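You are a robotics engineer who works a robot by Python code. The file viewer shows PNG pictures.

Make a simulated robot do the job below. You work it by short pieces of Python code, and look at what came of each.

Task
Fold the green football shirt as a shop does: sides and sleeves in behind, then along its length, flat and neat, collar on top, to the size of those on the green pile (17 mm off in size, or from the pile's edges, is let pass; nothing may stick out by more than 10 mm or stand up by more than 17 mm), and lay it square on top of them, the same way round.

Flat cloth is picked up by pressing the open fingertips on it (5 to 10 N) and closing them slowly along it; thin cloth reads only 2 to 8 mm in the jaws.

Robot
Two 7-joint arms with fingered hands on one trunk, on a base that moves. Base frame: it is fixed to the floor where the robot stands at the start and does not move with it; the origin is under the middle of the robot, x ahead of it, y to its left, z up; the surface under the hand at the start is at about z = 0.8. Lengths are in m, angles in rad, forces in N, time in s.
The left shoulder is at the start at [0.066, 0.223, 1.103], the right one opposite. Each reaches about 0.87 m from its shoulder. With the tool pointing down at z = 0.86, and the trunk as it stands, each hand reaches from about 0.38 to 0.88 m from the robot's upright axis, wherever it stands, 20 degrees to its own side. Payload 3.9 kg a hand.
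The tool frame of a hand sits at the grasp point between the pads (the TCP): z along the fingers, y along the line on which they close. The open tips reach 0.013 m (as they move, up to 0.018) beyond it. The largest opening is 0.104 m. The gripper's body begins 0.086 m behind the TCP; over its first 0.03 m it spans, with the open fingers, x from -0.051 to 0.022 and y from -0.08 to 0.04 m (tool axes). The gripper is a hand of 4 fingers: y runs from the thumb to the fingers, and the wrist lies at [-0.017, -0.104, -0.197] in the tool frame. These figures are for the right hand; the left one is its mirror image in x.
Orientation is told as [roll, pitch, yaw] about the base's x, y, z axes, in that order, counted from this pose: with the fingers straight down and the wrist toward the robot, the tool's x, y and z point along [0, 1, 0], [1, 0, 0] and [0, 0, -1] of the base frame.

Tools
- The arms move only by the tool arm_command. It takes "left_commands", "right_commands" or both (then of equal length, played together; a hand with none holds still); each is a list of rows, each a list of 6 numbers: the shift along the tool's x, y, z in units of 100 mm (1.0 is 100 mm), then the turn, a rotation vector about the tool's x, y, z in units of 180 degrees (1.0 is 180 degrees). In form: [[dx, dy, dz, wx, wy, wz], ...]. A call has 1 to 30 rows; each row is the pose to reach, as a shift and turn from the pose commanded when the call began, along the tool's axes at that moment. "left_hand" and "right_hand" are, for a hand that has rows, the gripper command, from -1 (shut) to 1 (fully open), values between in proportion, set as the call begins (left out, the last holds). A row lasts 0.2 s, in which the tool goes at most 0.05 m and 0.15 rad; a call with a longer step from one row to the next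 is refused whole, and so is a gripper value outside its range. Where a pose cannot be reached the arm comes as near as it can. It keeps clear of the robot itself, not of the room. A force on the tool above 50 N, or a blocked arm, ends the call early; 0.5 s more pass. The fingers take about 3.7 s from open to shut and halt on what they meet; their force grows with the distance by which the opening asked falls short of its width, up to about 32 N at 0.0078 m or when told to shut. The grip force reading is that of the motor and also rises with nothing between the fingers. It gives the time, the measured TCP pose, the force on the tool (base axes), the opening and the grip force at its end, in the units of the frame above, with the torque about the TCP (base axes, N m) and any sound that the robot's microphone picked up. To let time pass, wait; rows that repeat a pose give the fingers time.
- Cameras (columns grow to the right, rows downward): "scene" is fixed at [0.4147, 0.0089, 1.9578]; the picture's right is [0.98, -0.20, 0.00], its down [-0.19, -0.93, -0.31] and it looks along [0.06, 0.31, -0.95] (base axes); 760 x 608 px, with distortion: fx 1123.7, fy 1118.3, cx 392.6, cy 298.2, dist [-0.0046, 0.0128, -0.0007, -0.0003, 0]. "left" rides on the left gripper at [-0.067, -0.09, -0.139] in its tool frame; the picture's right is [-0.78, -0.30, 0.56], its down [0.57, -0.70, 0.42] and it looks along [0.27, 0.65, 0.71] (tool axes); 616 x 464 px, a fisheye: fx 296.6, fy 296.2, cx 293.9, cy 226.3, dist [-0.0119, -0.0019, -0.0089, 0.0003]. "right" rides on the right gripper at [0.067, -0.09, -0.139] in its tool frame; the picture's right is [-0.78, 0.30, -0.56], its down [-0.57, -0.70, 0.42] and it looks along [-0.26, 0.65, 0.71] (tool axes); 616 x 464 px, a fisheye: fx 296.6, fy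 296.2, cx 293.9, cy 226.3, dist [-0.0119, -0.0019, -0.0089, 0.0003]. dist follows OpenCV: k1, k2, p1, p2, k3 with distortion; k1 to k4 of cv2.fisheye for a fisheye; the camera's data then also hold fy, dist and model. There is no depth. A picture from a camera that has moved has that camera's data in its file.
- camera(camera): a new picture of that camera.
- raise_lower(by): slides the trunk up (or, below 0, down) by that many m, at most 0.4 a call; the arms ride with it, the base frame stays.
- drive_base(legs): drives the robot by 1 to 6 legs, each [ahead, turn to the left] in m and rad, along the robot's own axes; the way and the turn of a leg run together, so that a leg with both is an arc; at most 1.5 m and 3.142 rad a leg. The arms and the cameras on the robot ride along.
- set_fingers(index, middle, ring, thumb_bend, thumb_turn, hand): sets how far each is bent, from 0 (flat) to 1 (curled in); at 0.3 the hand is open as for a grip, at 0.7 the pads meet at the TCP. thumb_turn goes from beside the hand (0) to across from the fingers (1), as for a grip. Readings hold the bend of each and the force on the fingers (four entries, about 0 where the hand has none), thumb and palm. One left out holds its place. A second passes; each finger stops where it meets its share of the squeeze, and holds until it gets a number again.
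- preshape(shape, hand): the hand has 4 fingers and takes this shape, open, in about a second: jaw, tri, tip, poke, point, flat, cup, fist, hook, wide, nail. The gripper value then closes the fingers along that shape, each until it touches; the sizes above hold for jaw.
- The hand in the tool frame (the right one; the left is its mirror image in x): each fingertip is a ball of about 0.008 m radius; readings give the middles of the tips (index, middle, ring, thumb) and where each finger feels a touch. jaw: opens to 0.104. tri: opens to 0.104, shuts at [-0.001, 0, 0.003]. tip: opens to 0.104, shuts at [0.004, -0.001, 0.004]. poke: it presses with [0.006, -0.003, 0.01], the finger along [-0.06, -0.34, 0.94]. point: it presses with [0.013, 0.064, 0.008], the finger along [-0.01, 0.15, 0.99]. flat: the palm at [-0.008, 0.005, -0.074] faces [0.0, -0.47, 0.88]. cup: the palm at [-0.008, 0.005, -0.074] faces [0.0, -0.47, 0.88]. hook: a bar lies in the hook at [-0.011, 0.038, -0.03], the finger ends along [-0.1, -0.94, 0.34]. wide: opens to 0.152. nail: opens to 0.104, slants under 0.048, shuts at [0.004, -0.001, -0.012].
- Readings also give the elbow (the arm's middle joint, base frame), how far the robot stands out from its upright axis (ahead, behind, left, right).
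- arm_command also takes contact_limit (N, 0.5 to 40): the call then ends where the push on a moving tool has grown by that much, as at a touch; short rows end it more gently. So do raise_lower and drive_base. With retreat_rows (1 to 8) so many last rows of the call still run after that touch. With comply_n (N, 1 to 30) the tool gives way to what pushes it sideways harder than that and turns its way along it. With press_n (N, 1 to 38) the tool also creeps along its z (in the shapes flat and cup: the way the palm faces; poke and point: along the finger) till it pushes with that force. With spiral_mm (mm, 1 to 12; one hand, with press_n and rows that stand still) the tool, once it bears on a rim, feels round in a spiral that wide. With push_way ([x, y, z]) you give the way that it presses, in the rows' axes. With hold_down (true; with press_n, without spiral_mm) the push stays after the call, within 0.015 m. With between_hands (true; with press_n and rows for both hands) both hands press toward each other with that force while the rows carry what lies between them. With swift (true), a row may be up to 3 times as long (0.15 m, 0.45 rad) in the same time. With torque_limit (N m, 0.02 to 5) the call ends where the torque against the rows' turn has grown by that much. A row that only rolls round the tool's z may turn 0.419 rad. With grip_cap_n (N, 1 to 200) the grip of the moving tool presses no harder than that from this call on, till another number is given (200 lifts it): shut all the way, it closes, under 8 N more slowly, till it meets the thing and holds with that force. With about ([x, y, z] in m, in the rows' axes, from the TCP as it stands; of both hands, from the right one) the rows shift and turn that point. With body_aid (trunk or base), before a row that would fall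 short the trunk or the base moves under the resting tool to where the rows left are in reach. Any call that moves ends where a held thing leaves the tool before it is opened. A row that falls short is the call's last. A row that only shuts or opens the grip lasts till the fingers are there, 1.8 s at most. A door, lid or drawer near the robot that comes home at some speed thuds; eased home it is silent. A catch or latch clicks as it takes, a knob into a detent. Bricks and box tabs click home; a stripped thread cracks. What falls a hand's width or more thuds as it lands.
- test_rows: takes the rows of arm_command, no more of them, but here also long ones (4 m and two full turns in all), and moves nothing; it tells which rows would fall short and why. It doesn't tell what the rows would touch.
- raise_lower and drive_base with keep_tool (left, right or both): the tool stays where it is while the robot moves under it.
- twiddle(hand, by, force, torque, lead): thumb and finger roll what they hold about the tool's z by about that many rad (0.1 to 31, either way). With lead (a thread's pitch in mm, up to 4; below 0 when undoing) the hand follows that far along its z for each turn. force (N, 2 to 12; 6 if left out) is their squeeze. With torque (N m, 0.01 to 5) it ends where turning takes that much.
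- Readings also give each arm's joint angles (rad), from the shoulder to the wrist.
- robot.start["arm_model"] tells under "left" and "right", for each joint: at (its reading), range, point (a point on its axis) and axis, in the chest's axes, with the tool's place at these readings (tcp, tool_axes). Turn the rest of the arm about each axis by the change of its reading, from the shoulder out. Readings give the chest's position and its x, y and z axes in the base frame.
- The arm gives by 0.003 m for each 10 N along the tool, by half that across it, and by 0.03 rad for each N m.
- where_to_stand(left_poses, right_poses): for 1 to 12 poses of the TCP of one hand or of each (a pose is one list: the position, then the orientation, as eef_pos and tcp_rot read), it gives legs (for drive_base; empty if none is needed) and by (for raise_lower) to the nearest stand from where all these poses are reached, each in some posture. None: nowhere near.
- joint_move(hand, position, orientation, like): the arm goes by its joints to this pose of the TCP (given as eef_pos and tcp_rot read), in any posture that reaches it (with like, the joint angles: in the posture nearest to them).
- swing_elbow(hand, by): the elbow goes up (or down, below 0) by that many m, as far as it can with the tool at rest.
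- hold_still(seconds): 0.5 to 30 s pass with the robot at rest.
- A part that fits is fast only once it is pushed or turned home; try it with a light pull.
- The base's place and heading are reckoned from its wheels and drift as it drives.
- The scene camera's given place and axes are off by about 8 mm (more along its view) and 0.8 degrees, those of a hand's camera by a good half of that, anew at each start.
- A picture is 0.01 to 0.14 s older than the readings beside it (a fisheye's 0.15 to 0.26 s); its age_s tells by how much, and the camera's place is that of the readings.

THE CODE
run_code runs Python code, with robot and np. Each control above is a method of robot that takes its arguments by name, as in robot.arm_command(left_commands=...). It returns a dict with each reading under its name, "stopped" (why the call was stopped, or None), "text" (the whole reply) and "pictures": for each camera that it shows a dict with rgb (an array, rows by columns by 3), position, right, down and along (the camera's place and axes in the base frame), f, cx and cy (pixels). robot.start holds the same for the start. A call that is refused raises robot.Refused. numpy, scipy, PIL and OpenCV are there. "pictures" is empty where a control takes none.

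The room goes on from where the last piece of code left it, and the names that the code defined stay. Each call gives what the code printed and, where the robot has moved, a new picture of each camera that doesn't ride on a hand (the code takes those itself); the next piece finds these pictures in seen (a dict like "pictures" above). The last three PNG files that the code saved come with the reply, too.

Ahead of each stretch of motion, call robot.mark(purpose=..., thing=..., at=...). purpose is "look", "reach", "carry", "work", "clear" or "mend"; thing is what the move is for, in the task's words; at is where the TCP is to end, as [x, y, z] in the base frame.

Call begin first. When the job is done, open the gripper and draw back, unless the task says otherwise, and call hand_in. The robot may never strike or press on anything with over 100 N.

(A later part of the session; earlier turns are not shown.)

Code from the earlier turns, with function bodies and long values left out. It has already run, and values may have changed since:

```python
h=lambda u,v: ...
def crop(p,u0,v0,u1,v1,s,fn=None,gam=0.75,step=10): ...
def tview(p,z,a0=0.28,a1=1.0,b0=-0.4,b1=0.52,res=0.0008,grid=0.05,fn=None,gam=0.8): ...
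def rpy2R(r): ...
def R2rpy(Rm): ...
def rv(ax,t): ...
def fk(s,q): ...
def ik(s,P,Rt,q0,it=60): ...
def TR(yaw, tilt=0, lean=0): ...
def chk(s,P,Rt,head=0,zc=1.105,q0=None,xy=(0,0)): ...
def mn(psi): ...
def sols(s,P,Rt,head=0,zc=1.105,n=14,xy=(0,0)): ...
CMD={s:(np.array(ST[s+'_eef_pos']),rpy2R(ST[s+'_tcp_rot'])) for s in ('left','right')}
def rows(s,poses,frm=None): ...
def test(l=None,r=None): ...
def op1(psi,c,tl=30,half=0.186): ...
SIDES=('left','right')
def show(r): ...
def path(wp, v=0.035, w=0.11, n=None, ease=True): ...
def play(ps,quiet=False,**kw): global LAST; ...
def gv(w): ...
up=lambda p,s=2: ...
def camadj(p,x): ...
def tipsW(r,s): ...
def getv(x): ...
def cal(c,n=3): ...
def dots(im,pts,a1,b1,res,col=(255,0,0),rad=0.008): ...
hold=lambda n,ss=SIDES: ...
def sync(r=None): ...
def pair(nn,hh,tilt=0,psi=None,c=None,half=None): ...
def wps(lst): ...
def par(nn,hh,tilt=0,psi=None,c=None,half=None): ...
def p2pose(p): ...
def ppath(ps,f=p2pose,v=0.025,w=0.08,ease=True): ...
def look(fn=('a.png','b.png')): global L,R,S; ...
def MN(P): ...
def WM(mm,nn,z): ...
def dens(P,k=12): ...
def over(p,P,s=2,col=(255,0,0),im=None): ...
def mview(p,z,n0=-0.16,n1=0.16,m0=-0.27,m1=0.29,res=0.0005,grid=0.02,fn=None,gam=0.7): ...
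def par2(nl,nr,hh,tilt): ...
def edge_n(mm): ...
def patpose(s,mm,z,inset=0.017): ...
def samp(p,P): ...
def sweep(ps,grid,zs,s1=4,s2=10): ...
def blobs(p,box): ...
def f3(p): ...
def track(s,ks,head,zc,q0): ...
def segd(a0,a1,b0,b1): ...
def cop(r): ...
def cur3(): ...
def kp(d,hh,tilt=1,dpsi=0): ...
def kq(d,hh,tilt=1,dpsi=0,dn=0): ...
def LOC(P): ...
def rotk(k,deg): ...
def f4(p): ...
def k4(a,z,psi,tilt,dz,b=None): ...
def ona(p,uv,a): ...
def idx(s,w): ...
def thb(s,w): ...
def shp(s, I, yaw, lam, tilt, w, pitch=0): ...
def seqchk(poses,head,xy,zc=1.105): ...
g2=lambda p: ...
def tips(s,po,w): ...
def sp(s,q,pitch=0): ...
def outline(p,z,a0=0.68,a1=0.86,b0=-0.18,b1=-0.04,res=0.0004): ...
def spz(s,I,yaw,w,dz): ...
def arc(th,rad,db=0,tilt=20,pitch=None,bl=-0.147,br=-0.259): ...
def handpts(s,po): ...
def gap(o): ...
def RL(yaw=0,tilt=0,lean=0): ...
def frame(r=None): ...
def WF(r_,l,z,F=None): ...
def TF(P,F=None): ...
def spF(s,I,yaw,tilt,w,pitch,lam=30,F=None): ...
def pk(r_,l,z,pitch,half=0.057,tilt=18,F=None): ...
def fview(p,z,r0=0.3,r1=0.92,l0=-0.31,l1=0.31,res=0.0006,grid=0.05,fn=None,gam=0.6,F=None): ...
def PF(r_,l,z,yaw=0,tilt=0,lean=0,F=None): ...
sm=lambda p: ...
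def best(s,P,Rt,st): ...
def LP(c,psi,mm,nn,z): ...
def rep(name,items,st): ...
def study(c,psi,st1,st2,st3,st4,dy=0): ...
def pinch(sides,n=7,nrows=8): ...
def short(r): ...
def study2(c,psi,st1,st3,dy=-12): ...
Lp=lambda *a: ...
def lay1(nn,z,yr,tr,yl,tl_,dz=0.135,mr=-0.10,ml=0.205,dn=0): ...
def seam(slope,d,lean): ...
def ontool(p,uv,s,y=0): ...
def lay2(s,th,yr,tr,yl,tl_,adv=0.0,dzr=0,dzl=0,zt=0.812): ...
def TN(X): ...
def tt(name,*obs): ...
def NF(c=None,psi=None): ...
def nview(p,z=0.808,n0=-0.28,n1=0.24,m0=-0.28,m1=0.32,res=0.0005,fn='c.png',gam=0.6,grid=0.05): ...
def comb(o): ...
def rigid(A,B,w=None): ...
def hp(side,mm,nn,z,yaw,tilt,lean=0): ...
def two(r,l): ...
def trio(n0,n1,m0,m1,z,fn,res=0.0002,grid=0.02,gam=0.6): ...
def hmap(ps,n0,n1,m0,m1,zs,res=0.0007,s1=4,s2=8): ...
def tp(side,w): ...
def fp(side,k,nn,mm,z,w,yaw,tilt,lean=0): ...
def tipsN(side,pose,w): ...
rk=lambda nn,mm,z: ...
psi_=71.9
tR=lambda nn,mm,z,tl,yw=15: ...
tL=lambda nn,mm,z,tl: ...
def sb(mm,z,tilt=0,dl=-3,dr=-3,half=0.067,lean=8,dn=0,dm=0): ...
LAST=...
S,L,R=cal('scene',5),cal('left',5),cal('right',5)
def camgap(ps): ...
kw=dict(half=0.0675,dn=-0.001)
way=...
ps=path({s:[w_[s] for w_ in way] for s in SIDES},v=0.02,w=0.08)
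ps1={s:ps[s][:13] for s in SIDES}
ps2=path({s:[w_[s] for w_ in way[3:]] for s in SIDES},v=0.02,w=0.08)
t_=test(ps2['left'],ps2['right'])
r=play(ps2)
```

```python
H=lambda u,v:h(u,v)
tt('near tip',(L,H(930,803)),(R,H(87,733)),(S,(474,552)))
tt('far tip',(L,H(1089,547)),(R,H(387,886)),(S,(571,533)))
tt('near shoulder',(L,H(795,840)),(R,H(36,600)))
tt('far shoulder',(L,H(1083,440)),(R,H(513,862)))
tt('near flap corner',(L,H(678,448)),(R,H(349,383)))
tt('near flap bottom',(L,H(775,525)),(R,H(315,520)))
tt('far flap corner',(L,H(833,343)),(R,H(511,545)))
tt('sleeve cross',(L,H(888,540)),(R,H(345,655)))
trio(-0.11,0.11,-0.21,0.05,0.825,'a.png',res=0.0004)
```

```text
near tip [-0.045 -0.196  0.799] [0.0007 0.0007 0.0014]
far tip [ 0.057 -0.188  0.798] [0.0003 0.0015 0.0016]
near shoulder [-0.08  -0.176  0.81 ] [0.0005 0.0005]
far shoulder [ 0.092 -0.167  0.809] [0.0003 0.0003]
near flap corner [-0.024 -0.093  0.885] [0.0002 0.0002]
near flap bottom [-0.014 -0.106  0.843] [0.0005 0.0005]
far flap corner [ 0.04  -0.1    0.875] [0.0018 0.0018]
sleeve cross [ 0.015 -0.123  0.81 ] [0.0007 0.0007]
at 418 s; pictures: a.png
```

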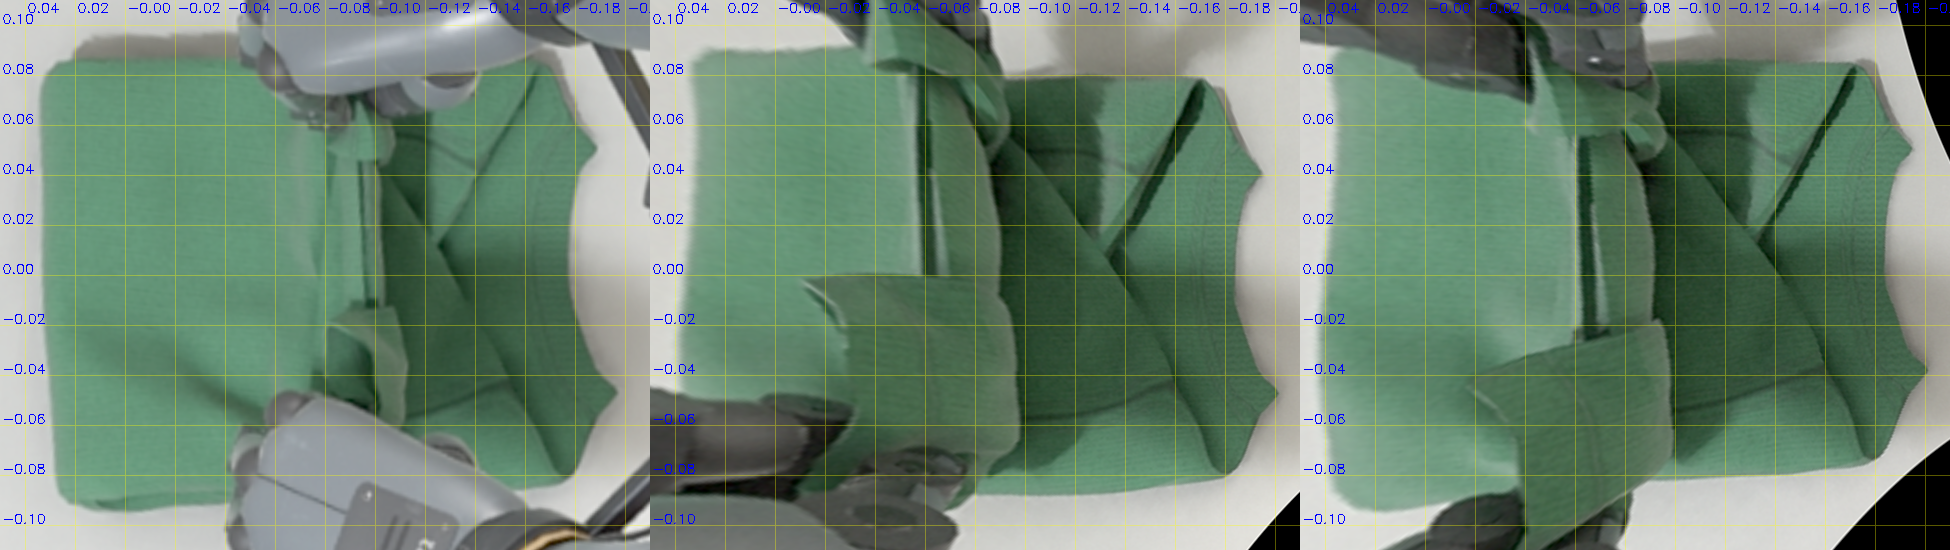

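```python
l1=sb(-0.118,0.860,18,-19,1,half=0.0675,lean=5,dn=0.002,dm=0.002); l2=sb(-0.134,0.846,18,-19,2,half=0.0675,lean=5,dn=0.004,dm=0.003)
ps=path({s:[l1[s],l2[s]] for s in SIDES},v=0.01,w=0.08)
t_=test(ps['left'],ps['right']); print(t_[:40])
assert t_.startswith('every')
robot.mark(purpose='work',thing='green football shirt',at=[float(x) for x in l2['right'][0]])
r=play(ps); short(r); print([TN(r[s+'_eef_pos']) for s in SIDES],[TN(CMD[s][0]) for s in SIDES])
look(); nview(S,0.82,-0.14,0.14,-0.26,0.1,0.0003,'c.png',grid=0.02)
```

```text
left hand would fall short: row 5, 6, 7 
Traceback (most recent call last):
  File "code199", line 4, in <module>
    assert t_.startswith('every')
           ~~~~~~~~~~~~~^^^^^^^^^
AssertionError
at 418 s; pictures: scene
```

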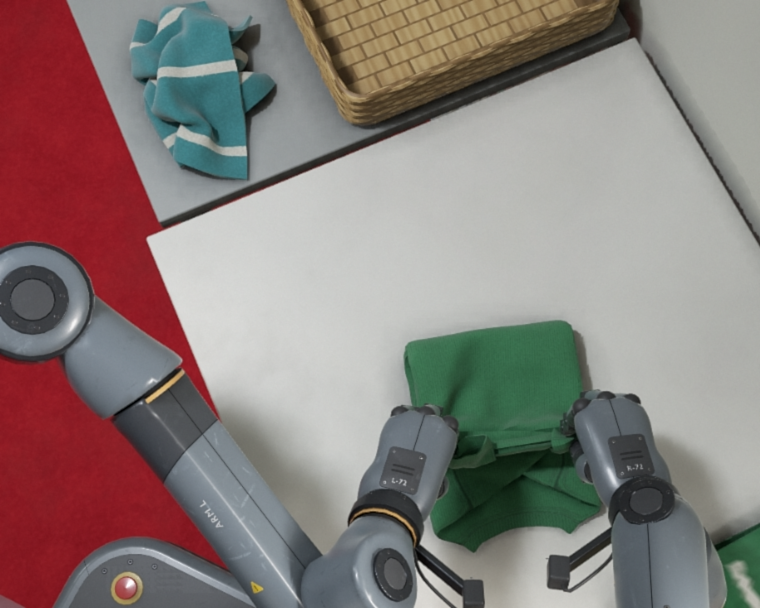

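```python
print(t_)
print({k:v for k,v in LAST.items() if 'joint' in k})
print([ (j['range']) for j in robot.start['arm_model']['left']['joints']] if 'joints' in robot.start['arm_model']['left'] else robot.start['arm_model']['left'])
for tilt,dl,lean in [(14,-19,5),(10,-19,5),(14,-24,5),(5,-16,5),(10,-19,8),(0,-16,5)]:
    l2=sb(-0.145,0.846,tilt,dl,2,half=0.0675,lean=lean,dn=0.004,dm=0.003)
    ps=path({s:[l2[s]] for s in SIDES},v=0.01,w=0.08)
    print(tilt,dl,lean,test(ps['left'],ps['right'])[:200].split('\n')[0])
```

```text
left hand would fall short: row 5, 6, 7 (row 5: the arm would meet the robot's body; short by 0.009 m and 0.0 rad; the last pose is in reach with the trunk moved by -0.1 m; with body_aid the robot looks for a place from which the rows are in reach)
left fingertips at the last pose, as now bent (base frame): [[0.493, 0.156, 0.844], [0.478, 0.165, 0.842], [0.461, 0.172, 0.843], [0.48, 0.149, 0.84]]
right fingertips at the last pose, as now bent (base frame): [[0.615, 0.155, 0.844], [0.633, 0.156, 0.841], [0.651, 0.151, 0.844], [0.621, 0.138, 0.838]]
{'left_joint angles': [1.559, -0.115, -1.705, 1.576, 0.661, -1.759, 2.353], 'right_joint angles': [0.913, 1.902, -1.354, 2.002, 2.84, -0.307, -1.21], "left joints allow a turn about the tool's z of": [2.094, -0.175], "right joints allow a turn about the tool's z of": [0.0, 0.0]}
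{'at': [-0.19007, 1.21021, 0.8505, 2.278, 1.41581, -1.69873, 0.37891], 'range': [[-1.15192, 2.96706], [-0.40143, 2.56563], [-2.56563, 2.56563], [0.03491, 2.51327], [-2.86234, 2.86234], [-2.00713, 2.00713], [-3.00197, 3.00197]], 'point': [[0.0698, 0.1534, -0.0029], [0.0659, 0.2228, -0.0025], [0.0559, 0.3037, -0.0322], [0.0551, 0.5015, -0.0843], [0.1384, 0.4877, -0.0091], [0.3082, 0.4581, 0.1575], [0.3416, 0.4579, 0.1138]], 'axis': [[0.0001, -0.9553, -0.2957], [0.982, 0.0558, -0.1802], [0.1158, -0.9325, 0.3421], [0.6399, -0.1934, -0.7437], [-0.6528, 0.3739, -0.6588], [-0.3019, -0.926, -0.2265], [-0.6059, 0.003, 0.7956]], 'slides': [False, False, False, False, False, False, False], 'tcp': [0.4135, 0.4409, -0.0385], 'tool_axes': [[0.0082, 1.0, 0.0025], [1.0, -0.0082, 0.0051], [0.0051, 0.0025, -1.0]]}
14 -19 5 left hand would fall short: row 6, 7, 8 (row 6: the arm would meet the robot's body; short by 0.008 m and 0.0 rad; the last pose is in reach with the trunk moved by -0.1 m; with body_aid the robot loo
10 -19 5 every row is in reach
14 -24 5 every row is in reach
5 -16 5 every row is in reach
10 -19 8 every row is in reach
0 -16 5 every row is in reach
at 418 s; pictures: scene
```

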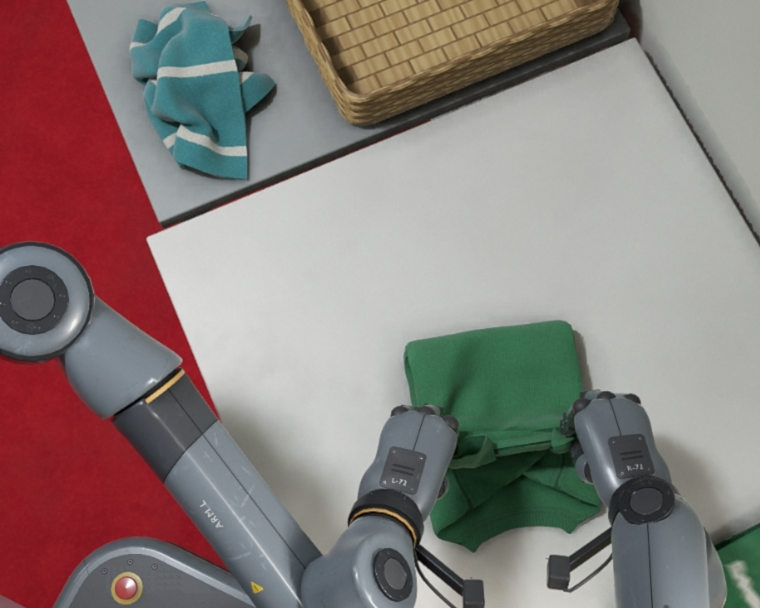

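```python
l1=sb(-0.118,0.861,13,-19,1,half=0.0675,lean=5.5,dn=0.002,dm=0.002); l2=sb(-0.134,0.846,9,-19,2,half=0.0675,lean=6,dn=0.004,dm=0.003)
ps=path({s:[l1[s],l2[s]] for s in SIDES},v=0.01,w=0.06)
t_=test(ps['left'],ps['right']); print(t_[:40])
assert t_.startswith('every')
robot.mark(purpose='work',thing='green football shirt',at=[float(x) for x in l2['right'][0]])
r=play(ps); short(r); print([TN(r[s+'_eef_pos']) for s in SIDES],[TN(CMD[s][0]) for s in SIDES])
look(); nview(S,0.82,-0.14,0.14,-0.26,0.1,0.0003,'c.png',grid=0.02)
```

```text
every row is in reach
left fingertips at
t 419.4 stopped None
left [0.5088 0.0479 0.8463] rot [-6.  -9.  65.2] F [0.7, 0.1, 0.0] w 0.0 g 32.0 ff [0.0, 0.0, 0.1, 0.0, 0.1, 0.0]
right [0.6396 0.0113 0.847 ] rot [ 5.9 -9.2 86.3] F [-0.4, 0.4, 0.0] w 0.0 g 14.2 ff [0.0, 0.0, 0.1, 0.0, 0.0, 0.0]
[] None
[array([-0.065, -0.137,  0.846]), array([ 0.071, -0.132,  0.847])] [array([-0.063, -0.137,  0.846]), array([ 0.072, -0.131,  0.846])]
at 420 s; pictures: scene, a.png, b.png, c.png
```

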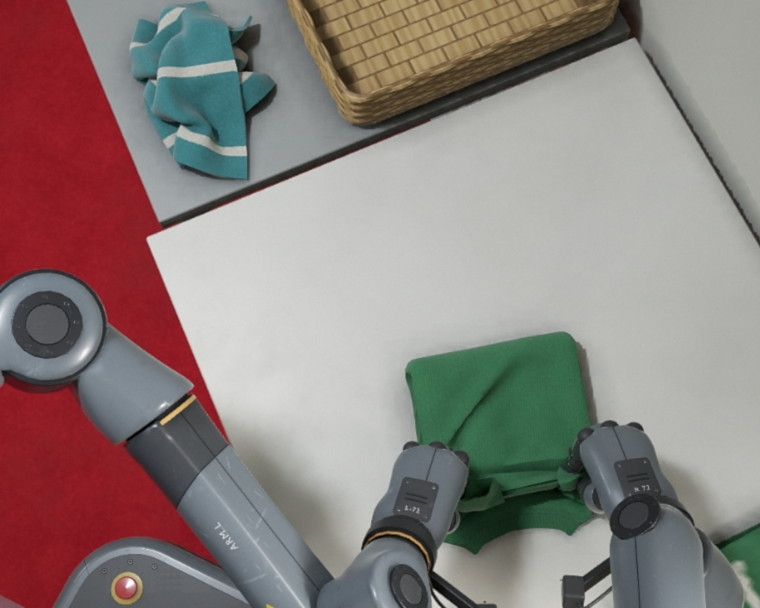

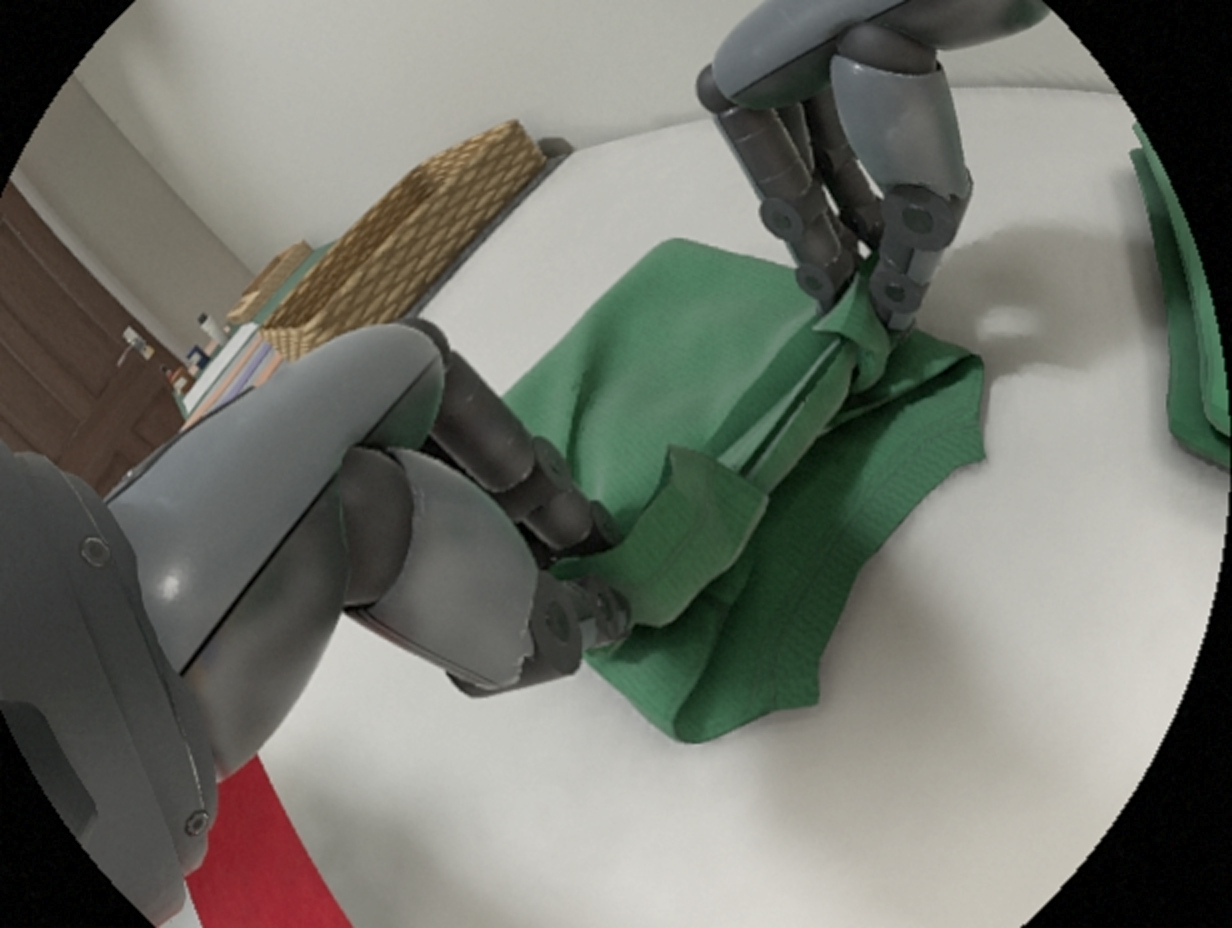

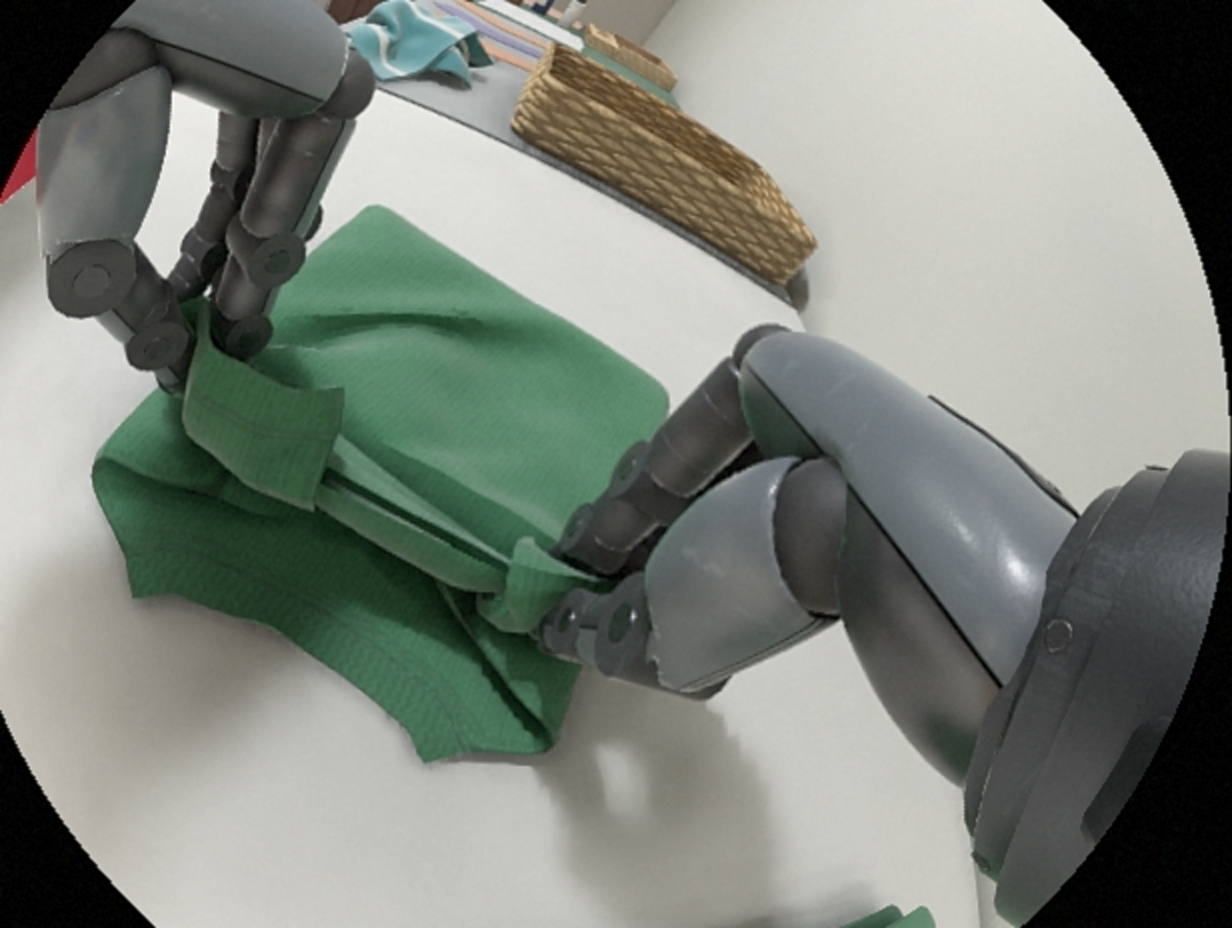

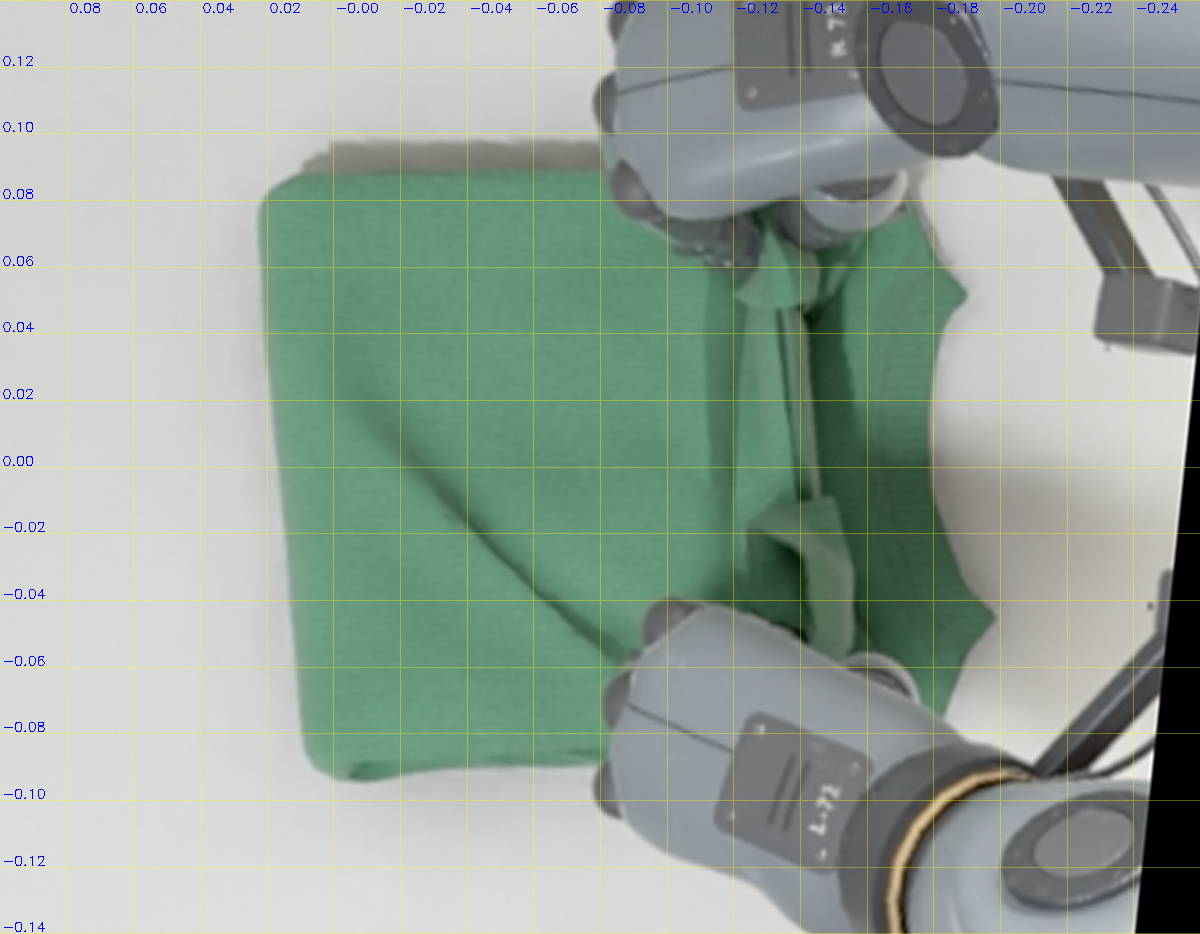

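```python
def sp(side,nn,mm,z,d,tilt,lean): return (Lp(mm,nn,z),TR(psi_+d,tilt,lean if side=='left' else -lean))
g1={'left':sp('left',-0.063,-0.157,0.846,-19,3,6),'right':sp('right',0.073,-0.151,0.846,10,3,6)}
ps=path({s:[g1[s]] for s in SIDES},n=7)
ps={s:[CMD[s]]*3+ps[s] for s in SIDES}
t_=test(ps['left'],ps['right']); print(t_[:40])
g2={'left':sp('left',-0.063,-0.157,0.815,-19,3,6),'right':sp('right',0.073,-0.151,0.815,10,3,6)}
print(test([g2['left']],[g2['right']])[:200])
for s in SIDES: print(s,tipsN(s,g2[s],0.05))
assert t_.startswith('every')
robot.mark(purpose='reach',thing='green football shirt',at=[float(x) for x in g1['right'][0]])
r=play(ps,left_hand=gv(0.05),right_hand=gv(0.05)); short(r)
look(); nview(S,0.82,-0.14,0.14,-0.26,0.1,0.0003,'c.png',grid=0.02)
```

```text
every row is in reach
left fingertips at
every row is in reach
left fingertips at the last pose, as now bent (base frame): [[0.492, 0.136, 0.812], [0.476, 0.144, 0.81], [0.459, 0.151, 0.811], [0.479, 0.129, 0.812]]
right fingertips at the la
left [[-0.043 -0.129  0.814]
 [-0.062 -0.122  0.811]
 [-0.083 -0.115  0.813]
 [-0.074 -0.189  0.81 ]]
right [[ 0.058 -0.121  0.814]
 [ 0.078 -0.116  0.811]
 [ 0.099 -0.113  0.813]
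 [ 0.078 -0.184  0.81 ]]
t 422.8 stopped None
left [0.5031 0.0286 0.8454] rot [-6.  -3.4 65.2] F [0.1, 0.0, -0.1] w 0.0489 g 0.0 ff [0.0, 0.1, 0.1, 0.1, 0.1, 0.1]
right [ 0.6352 -0.0081  0.8462] rot [ 6.  -2.9 94.2] F [0.0, 0.3, 0.0] w 0.0497 g 0.0 ff [0.0, 0.0, 0.0, 0.1, 0.0, 0.1]
[] None
at 425 s; pictures: scene, a.png, b.png, c.png
```

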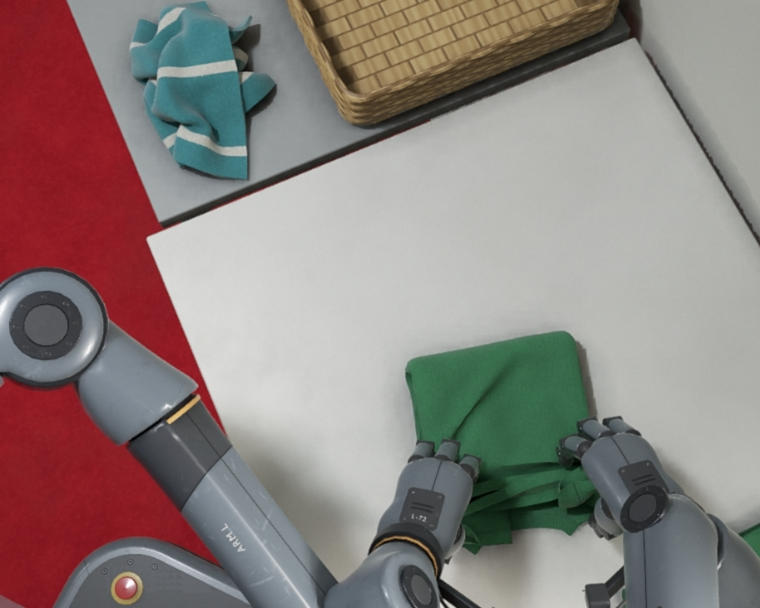

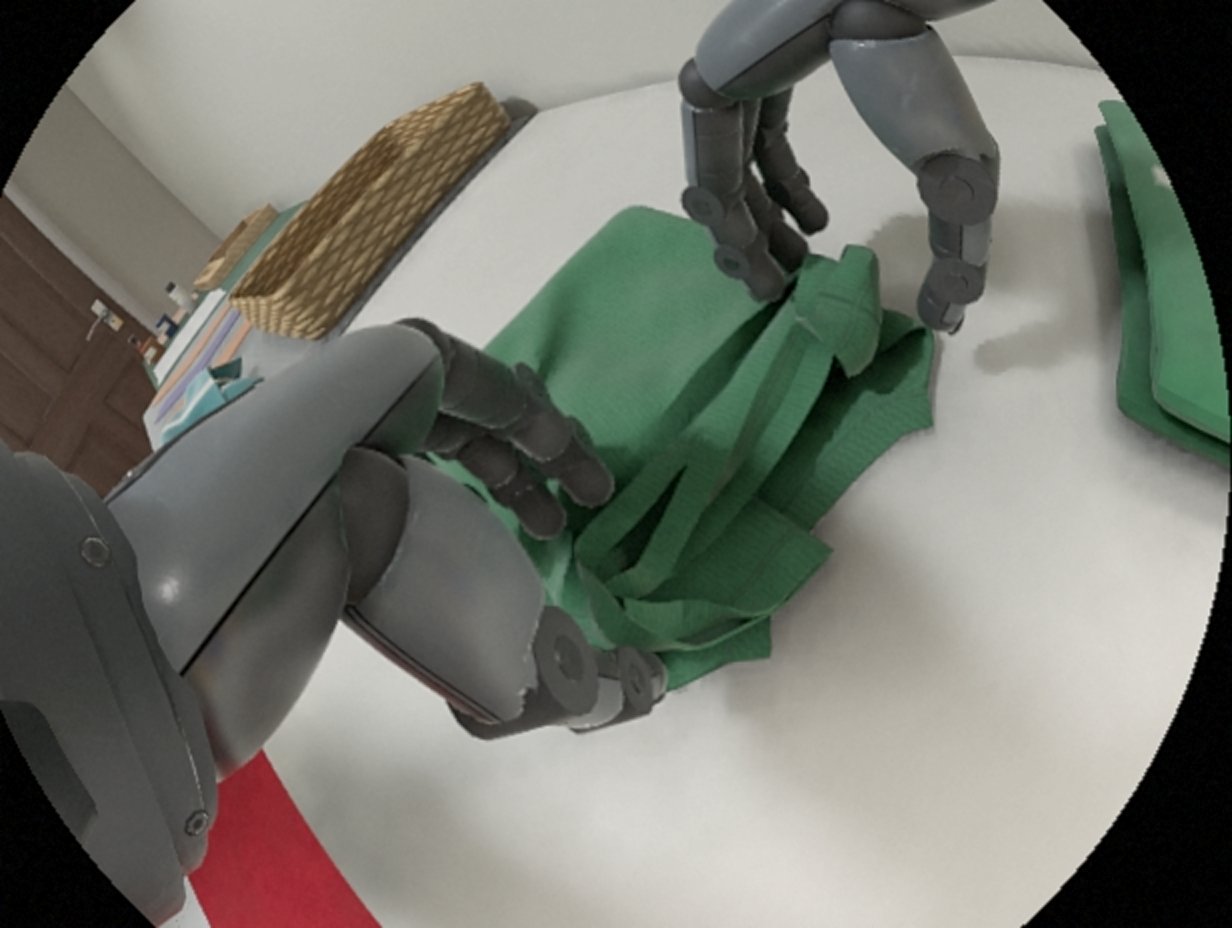

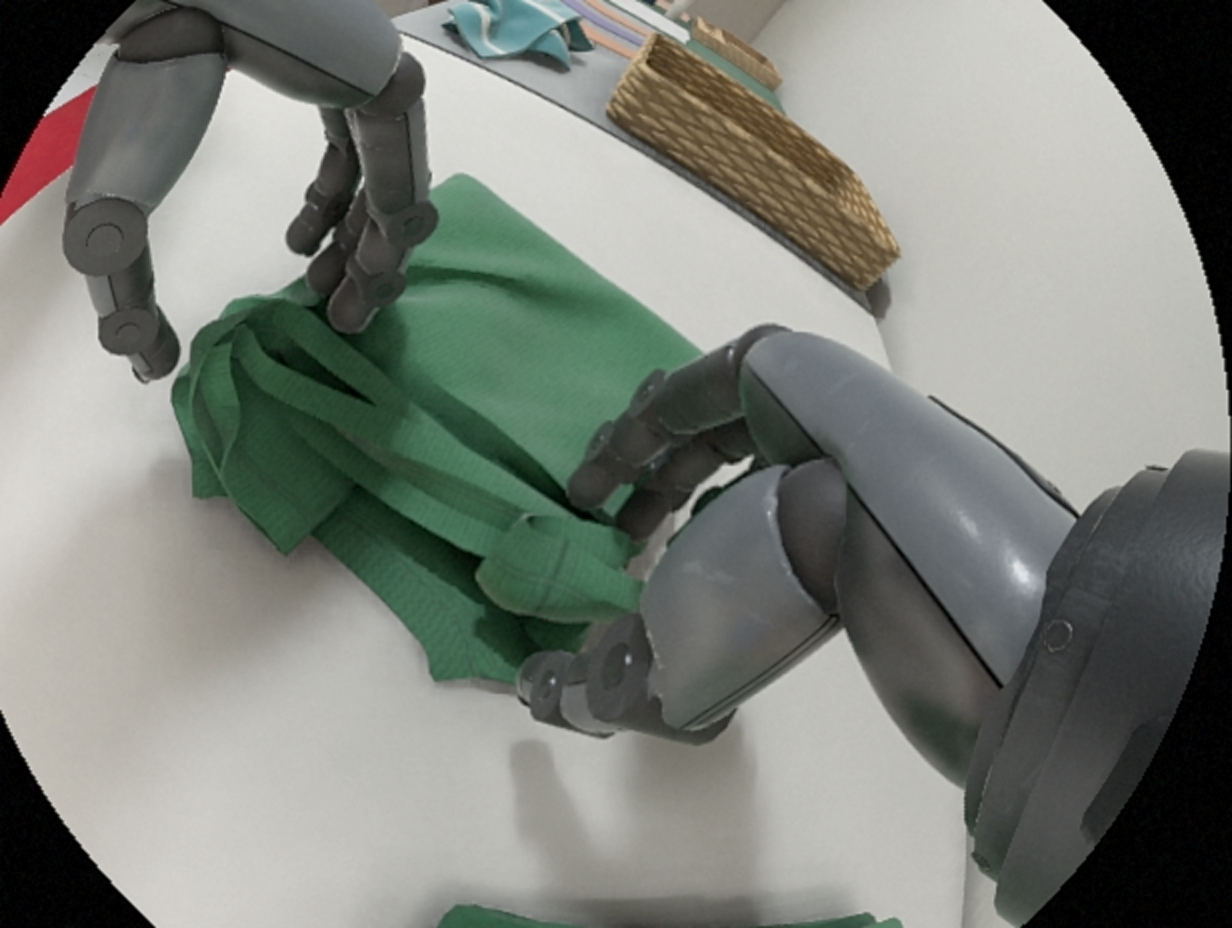

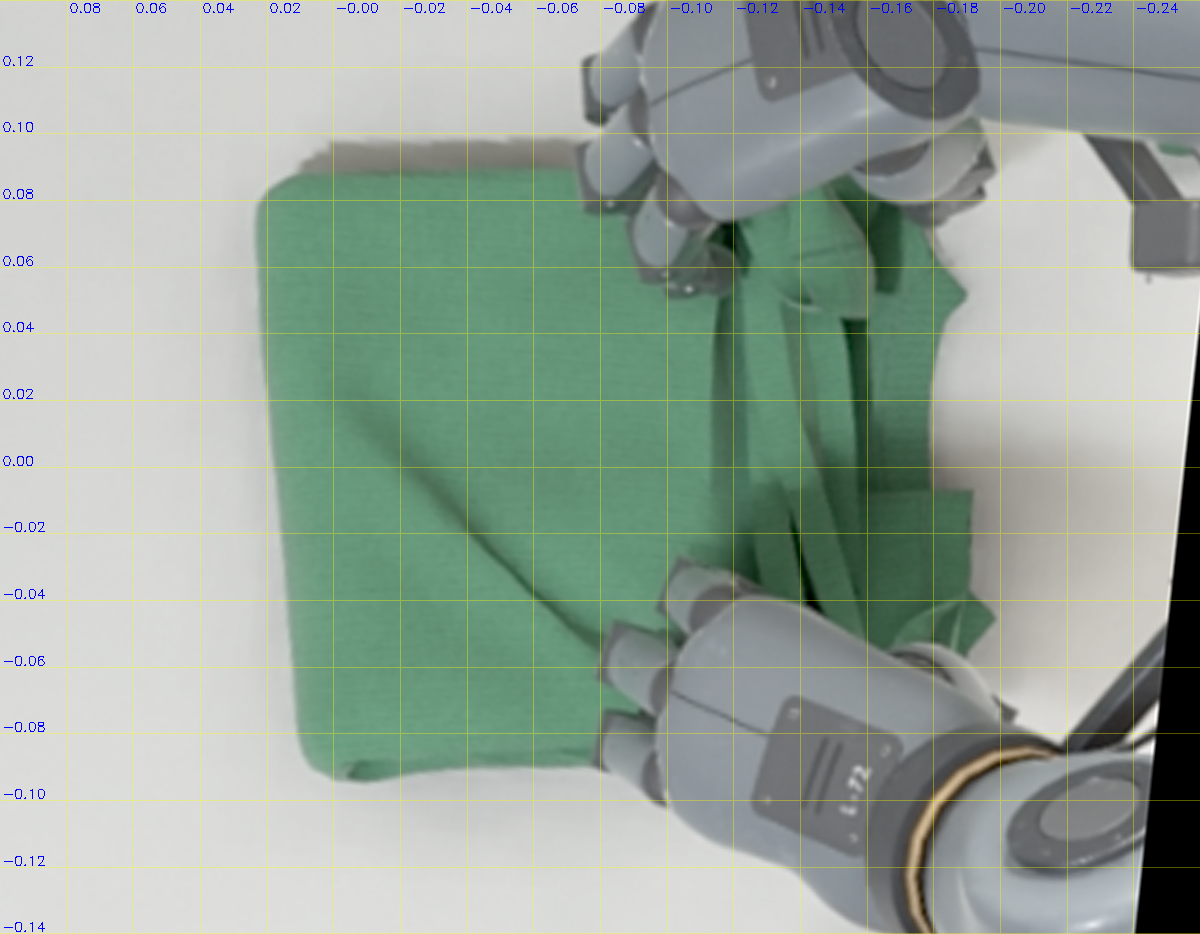

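```python
crop(L,270,100,490,360,5,'a.png',0.55,20)
crop(R,70,120,350,360,5,'b.png',0.55,20)
trio(-0.11,0.11,-0.21,-0.08,0.83,'c.png',res=0.00022)
```

```text
at 425 s; pictures: a.png, b.png, c.png
```

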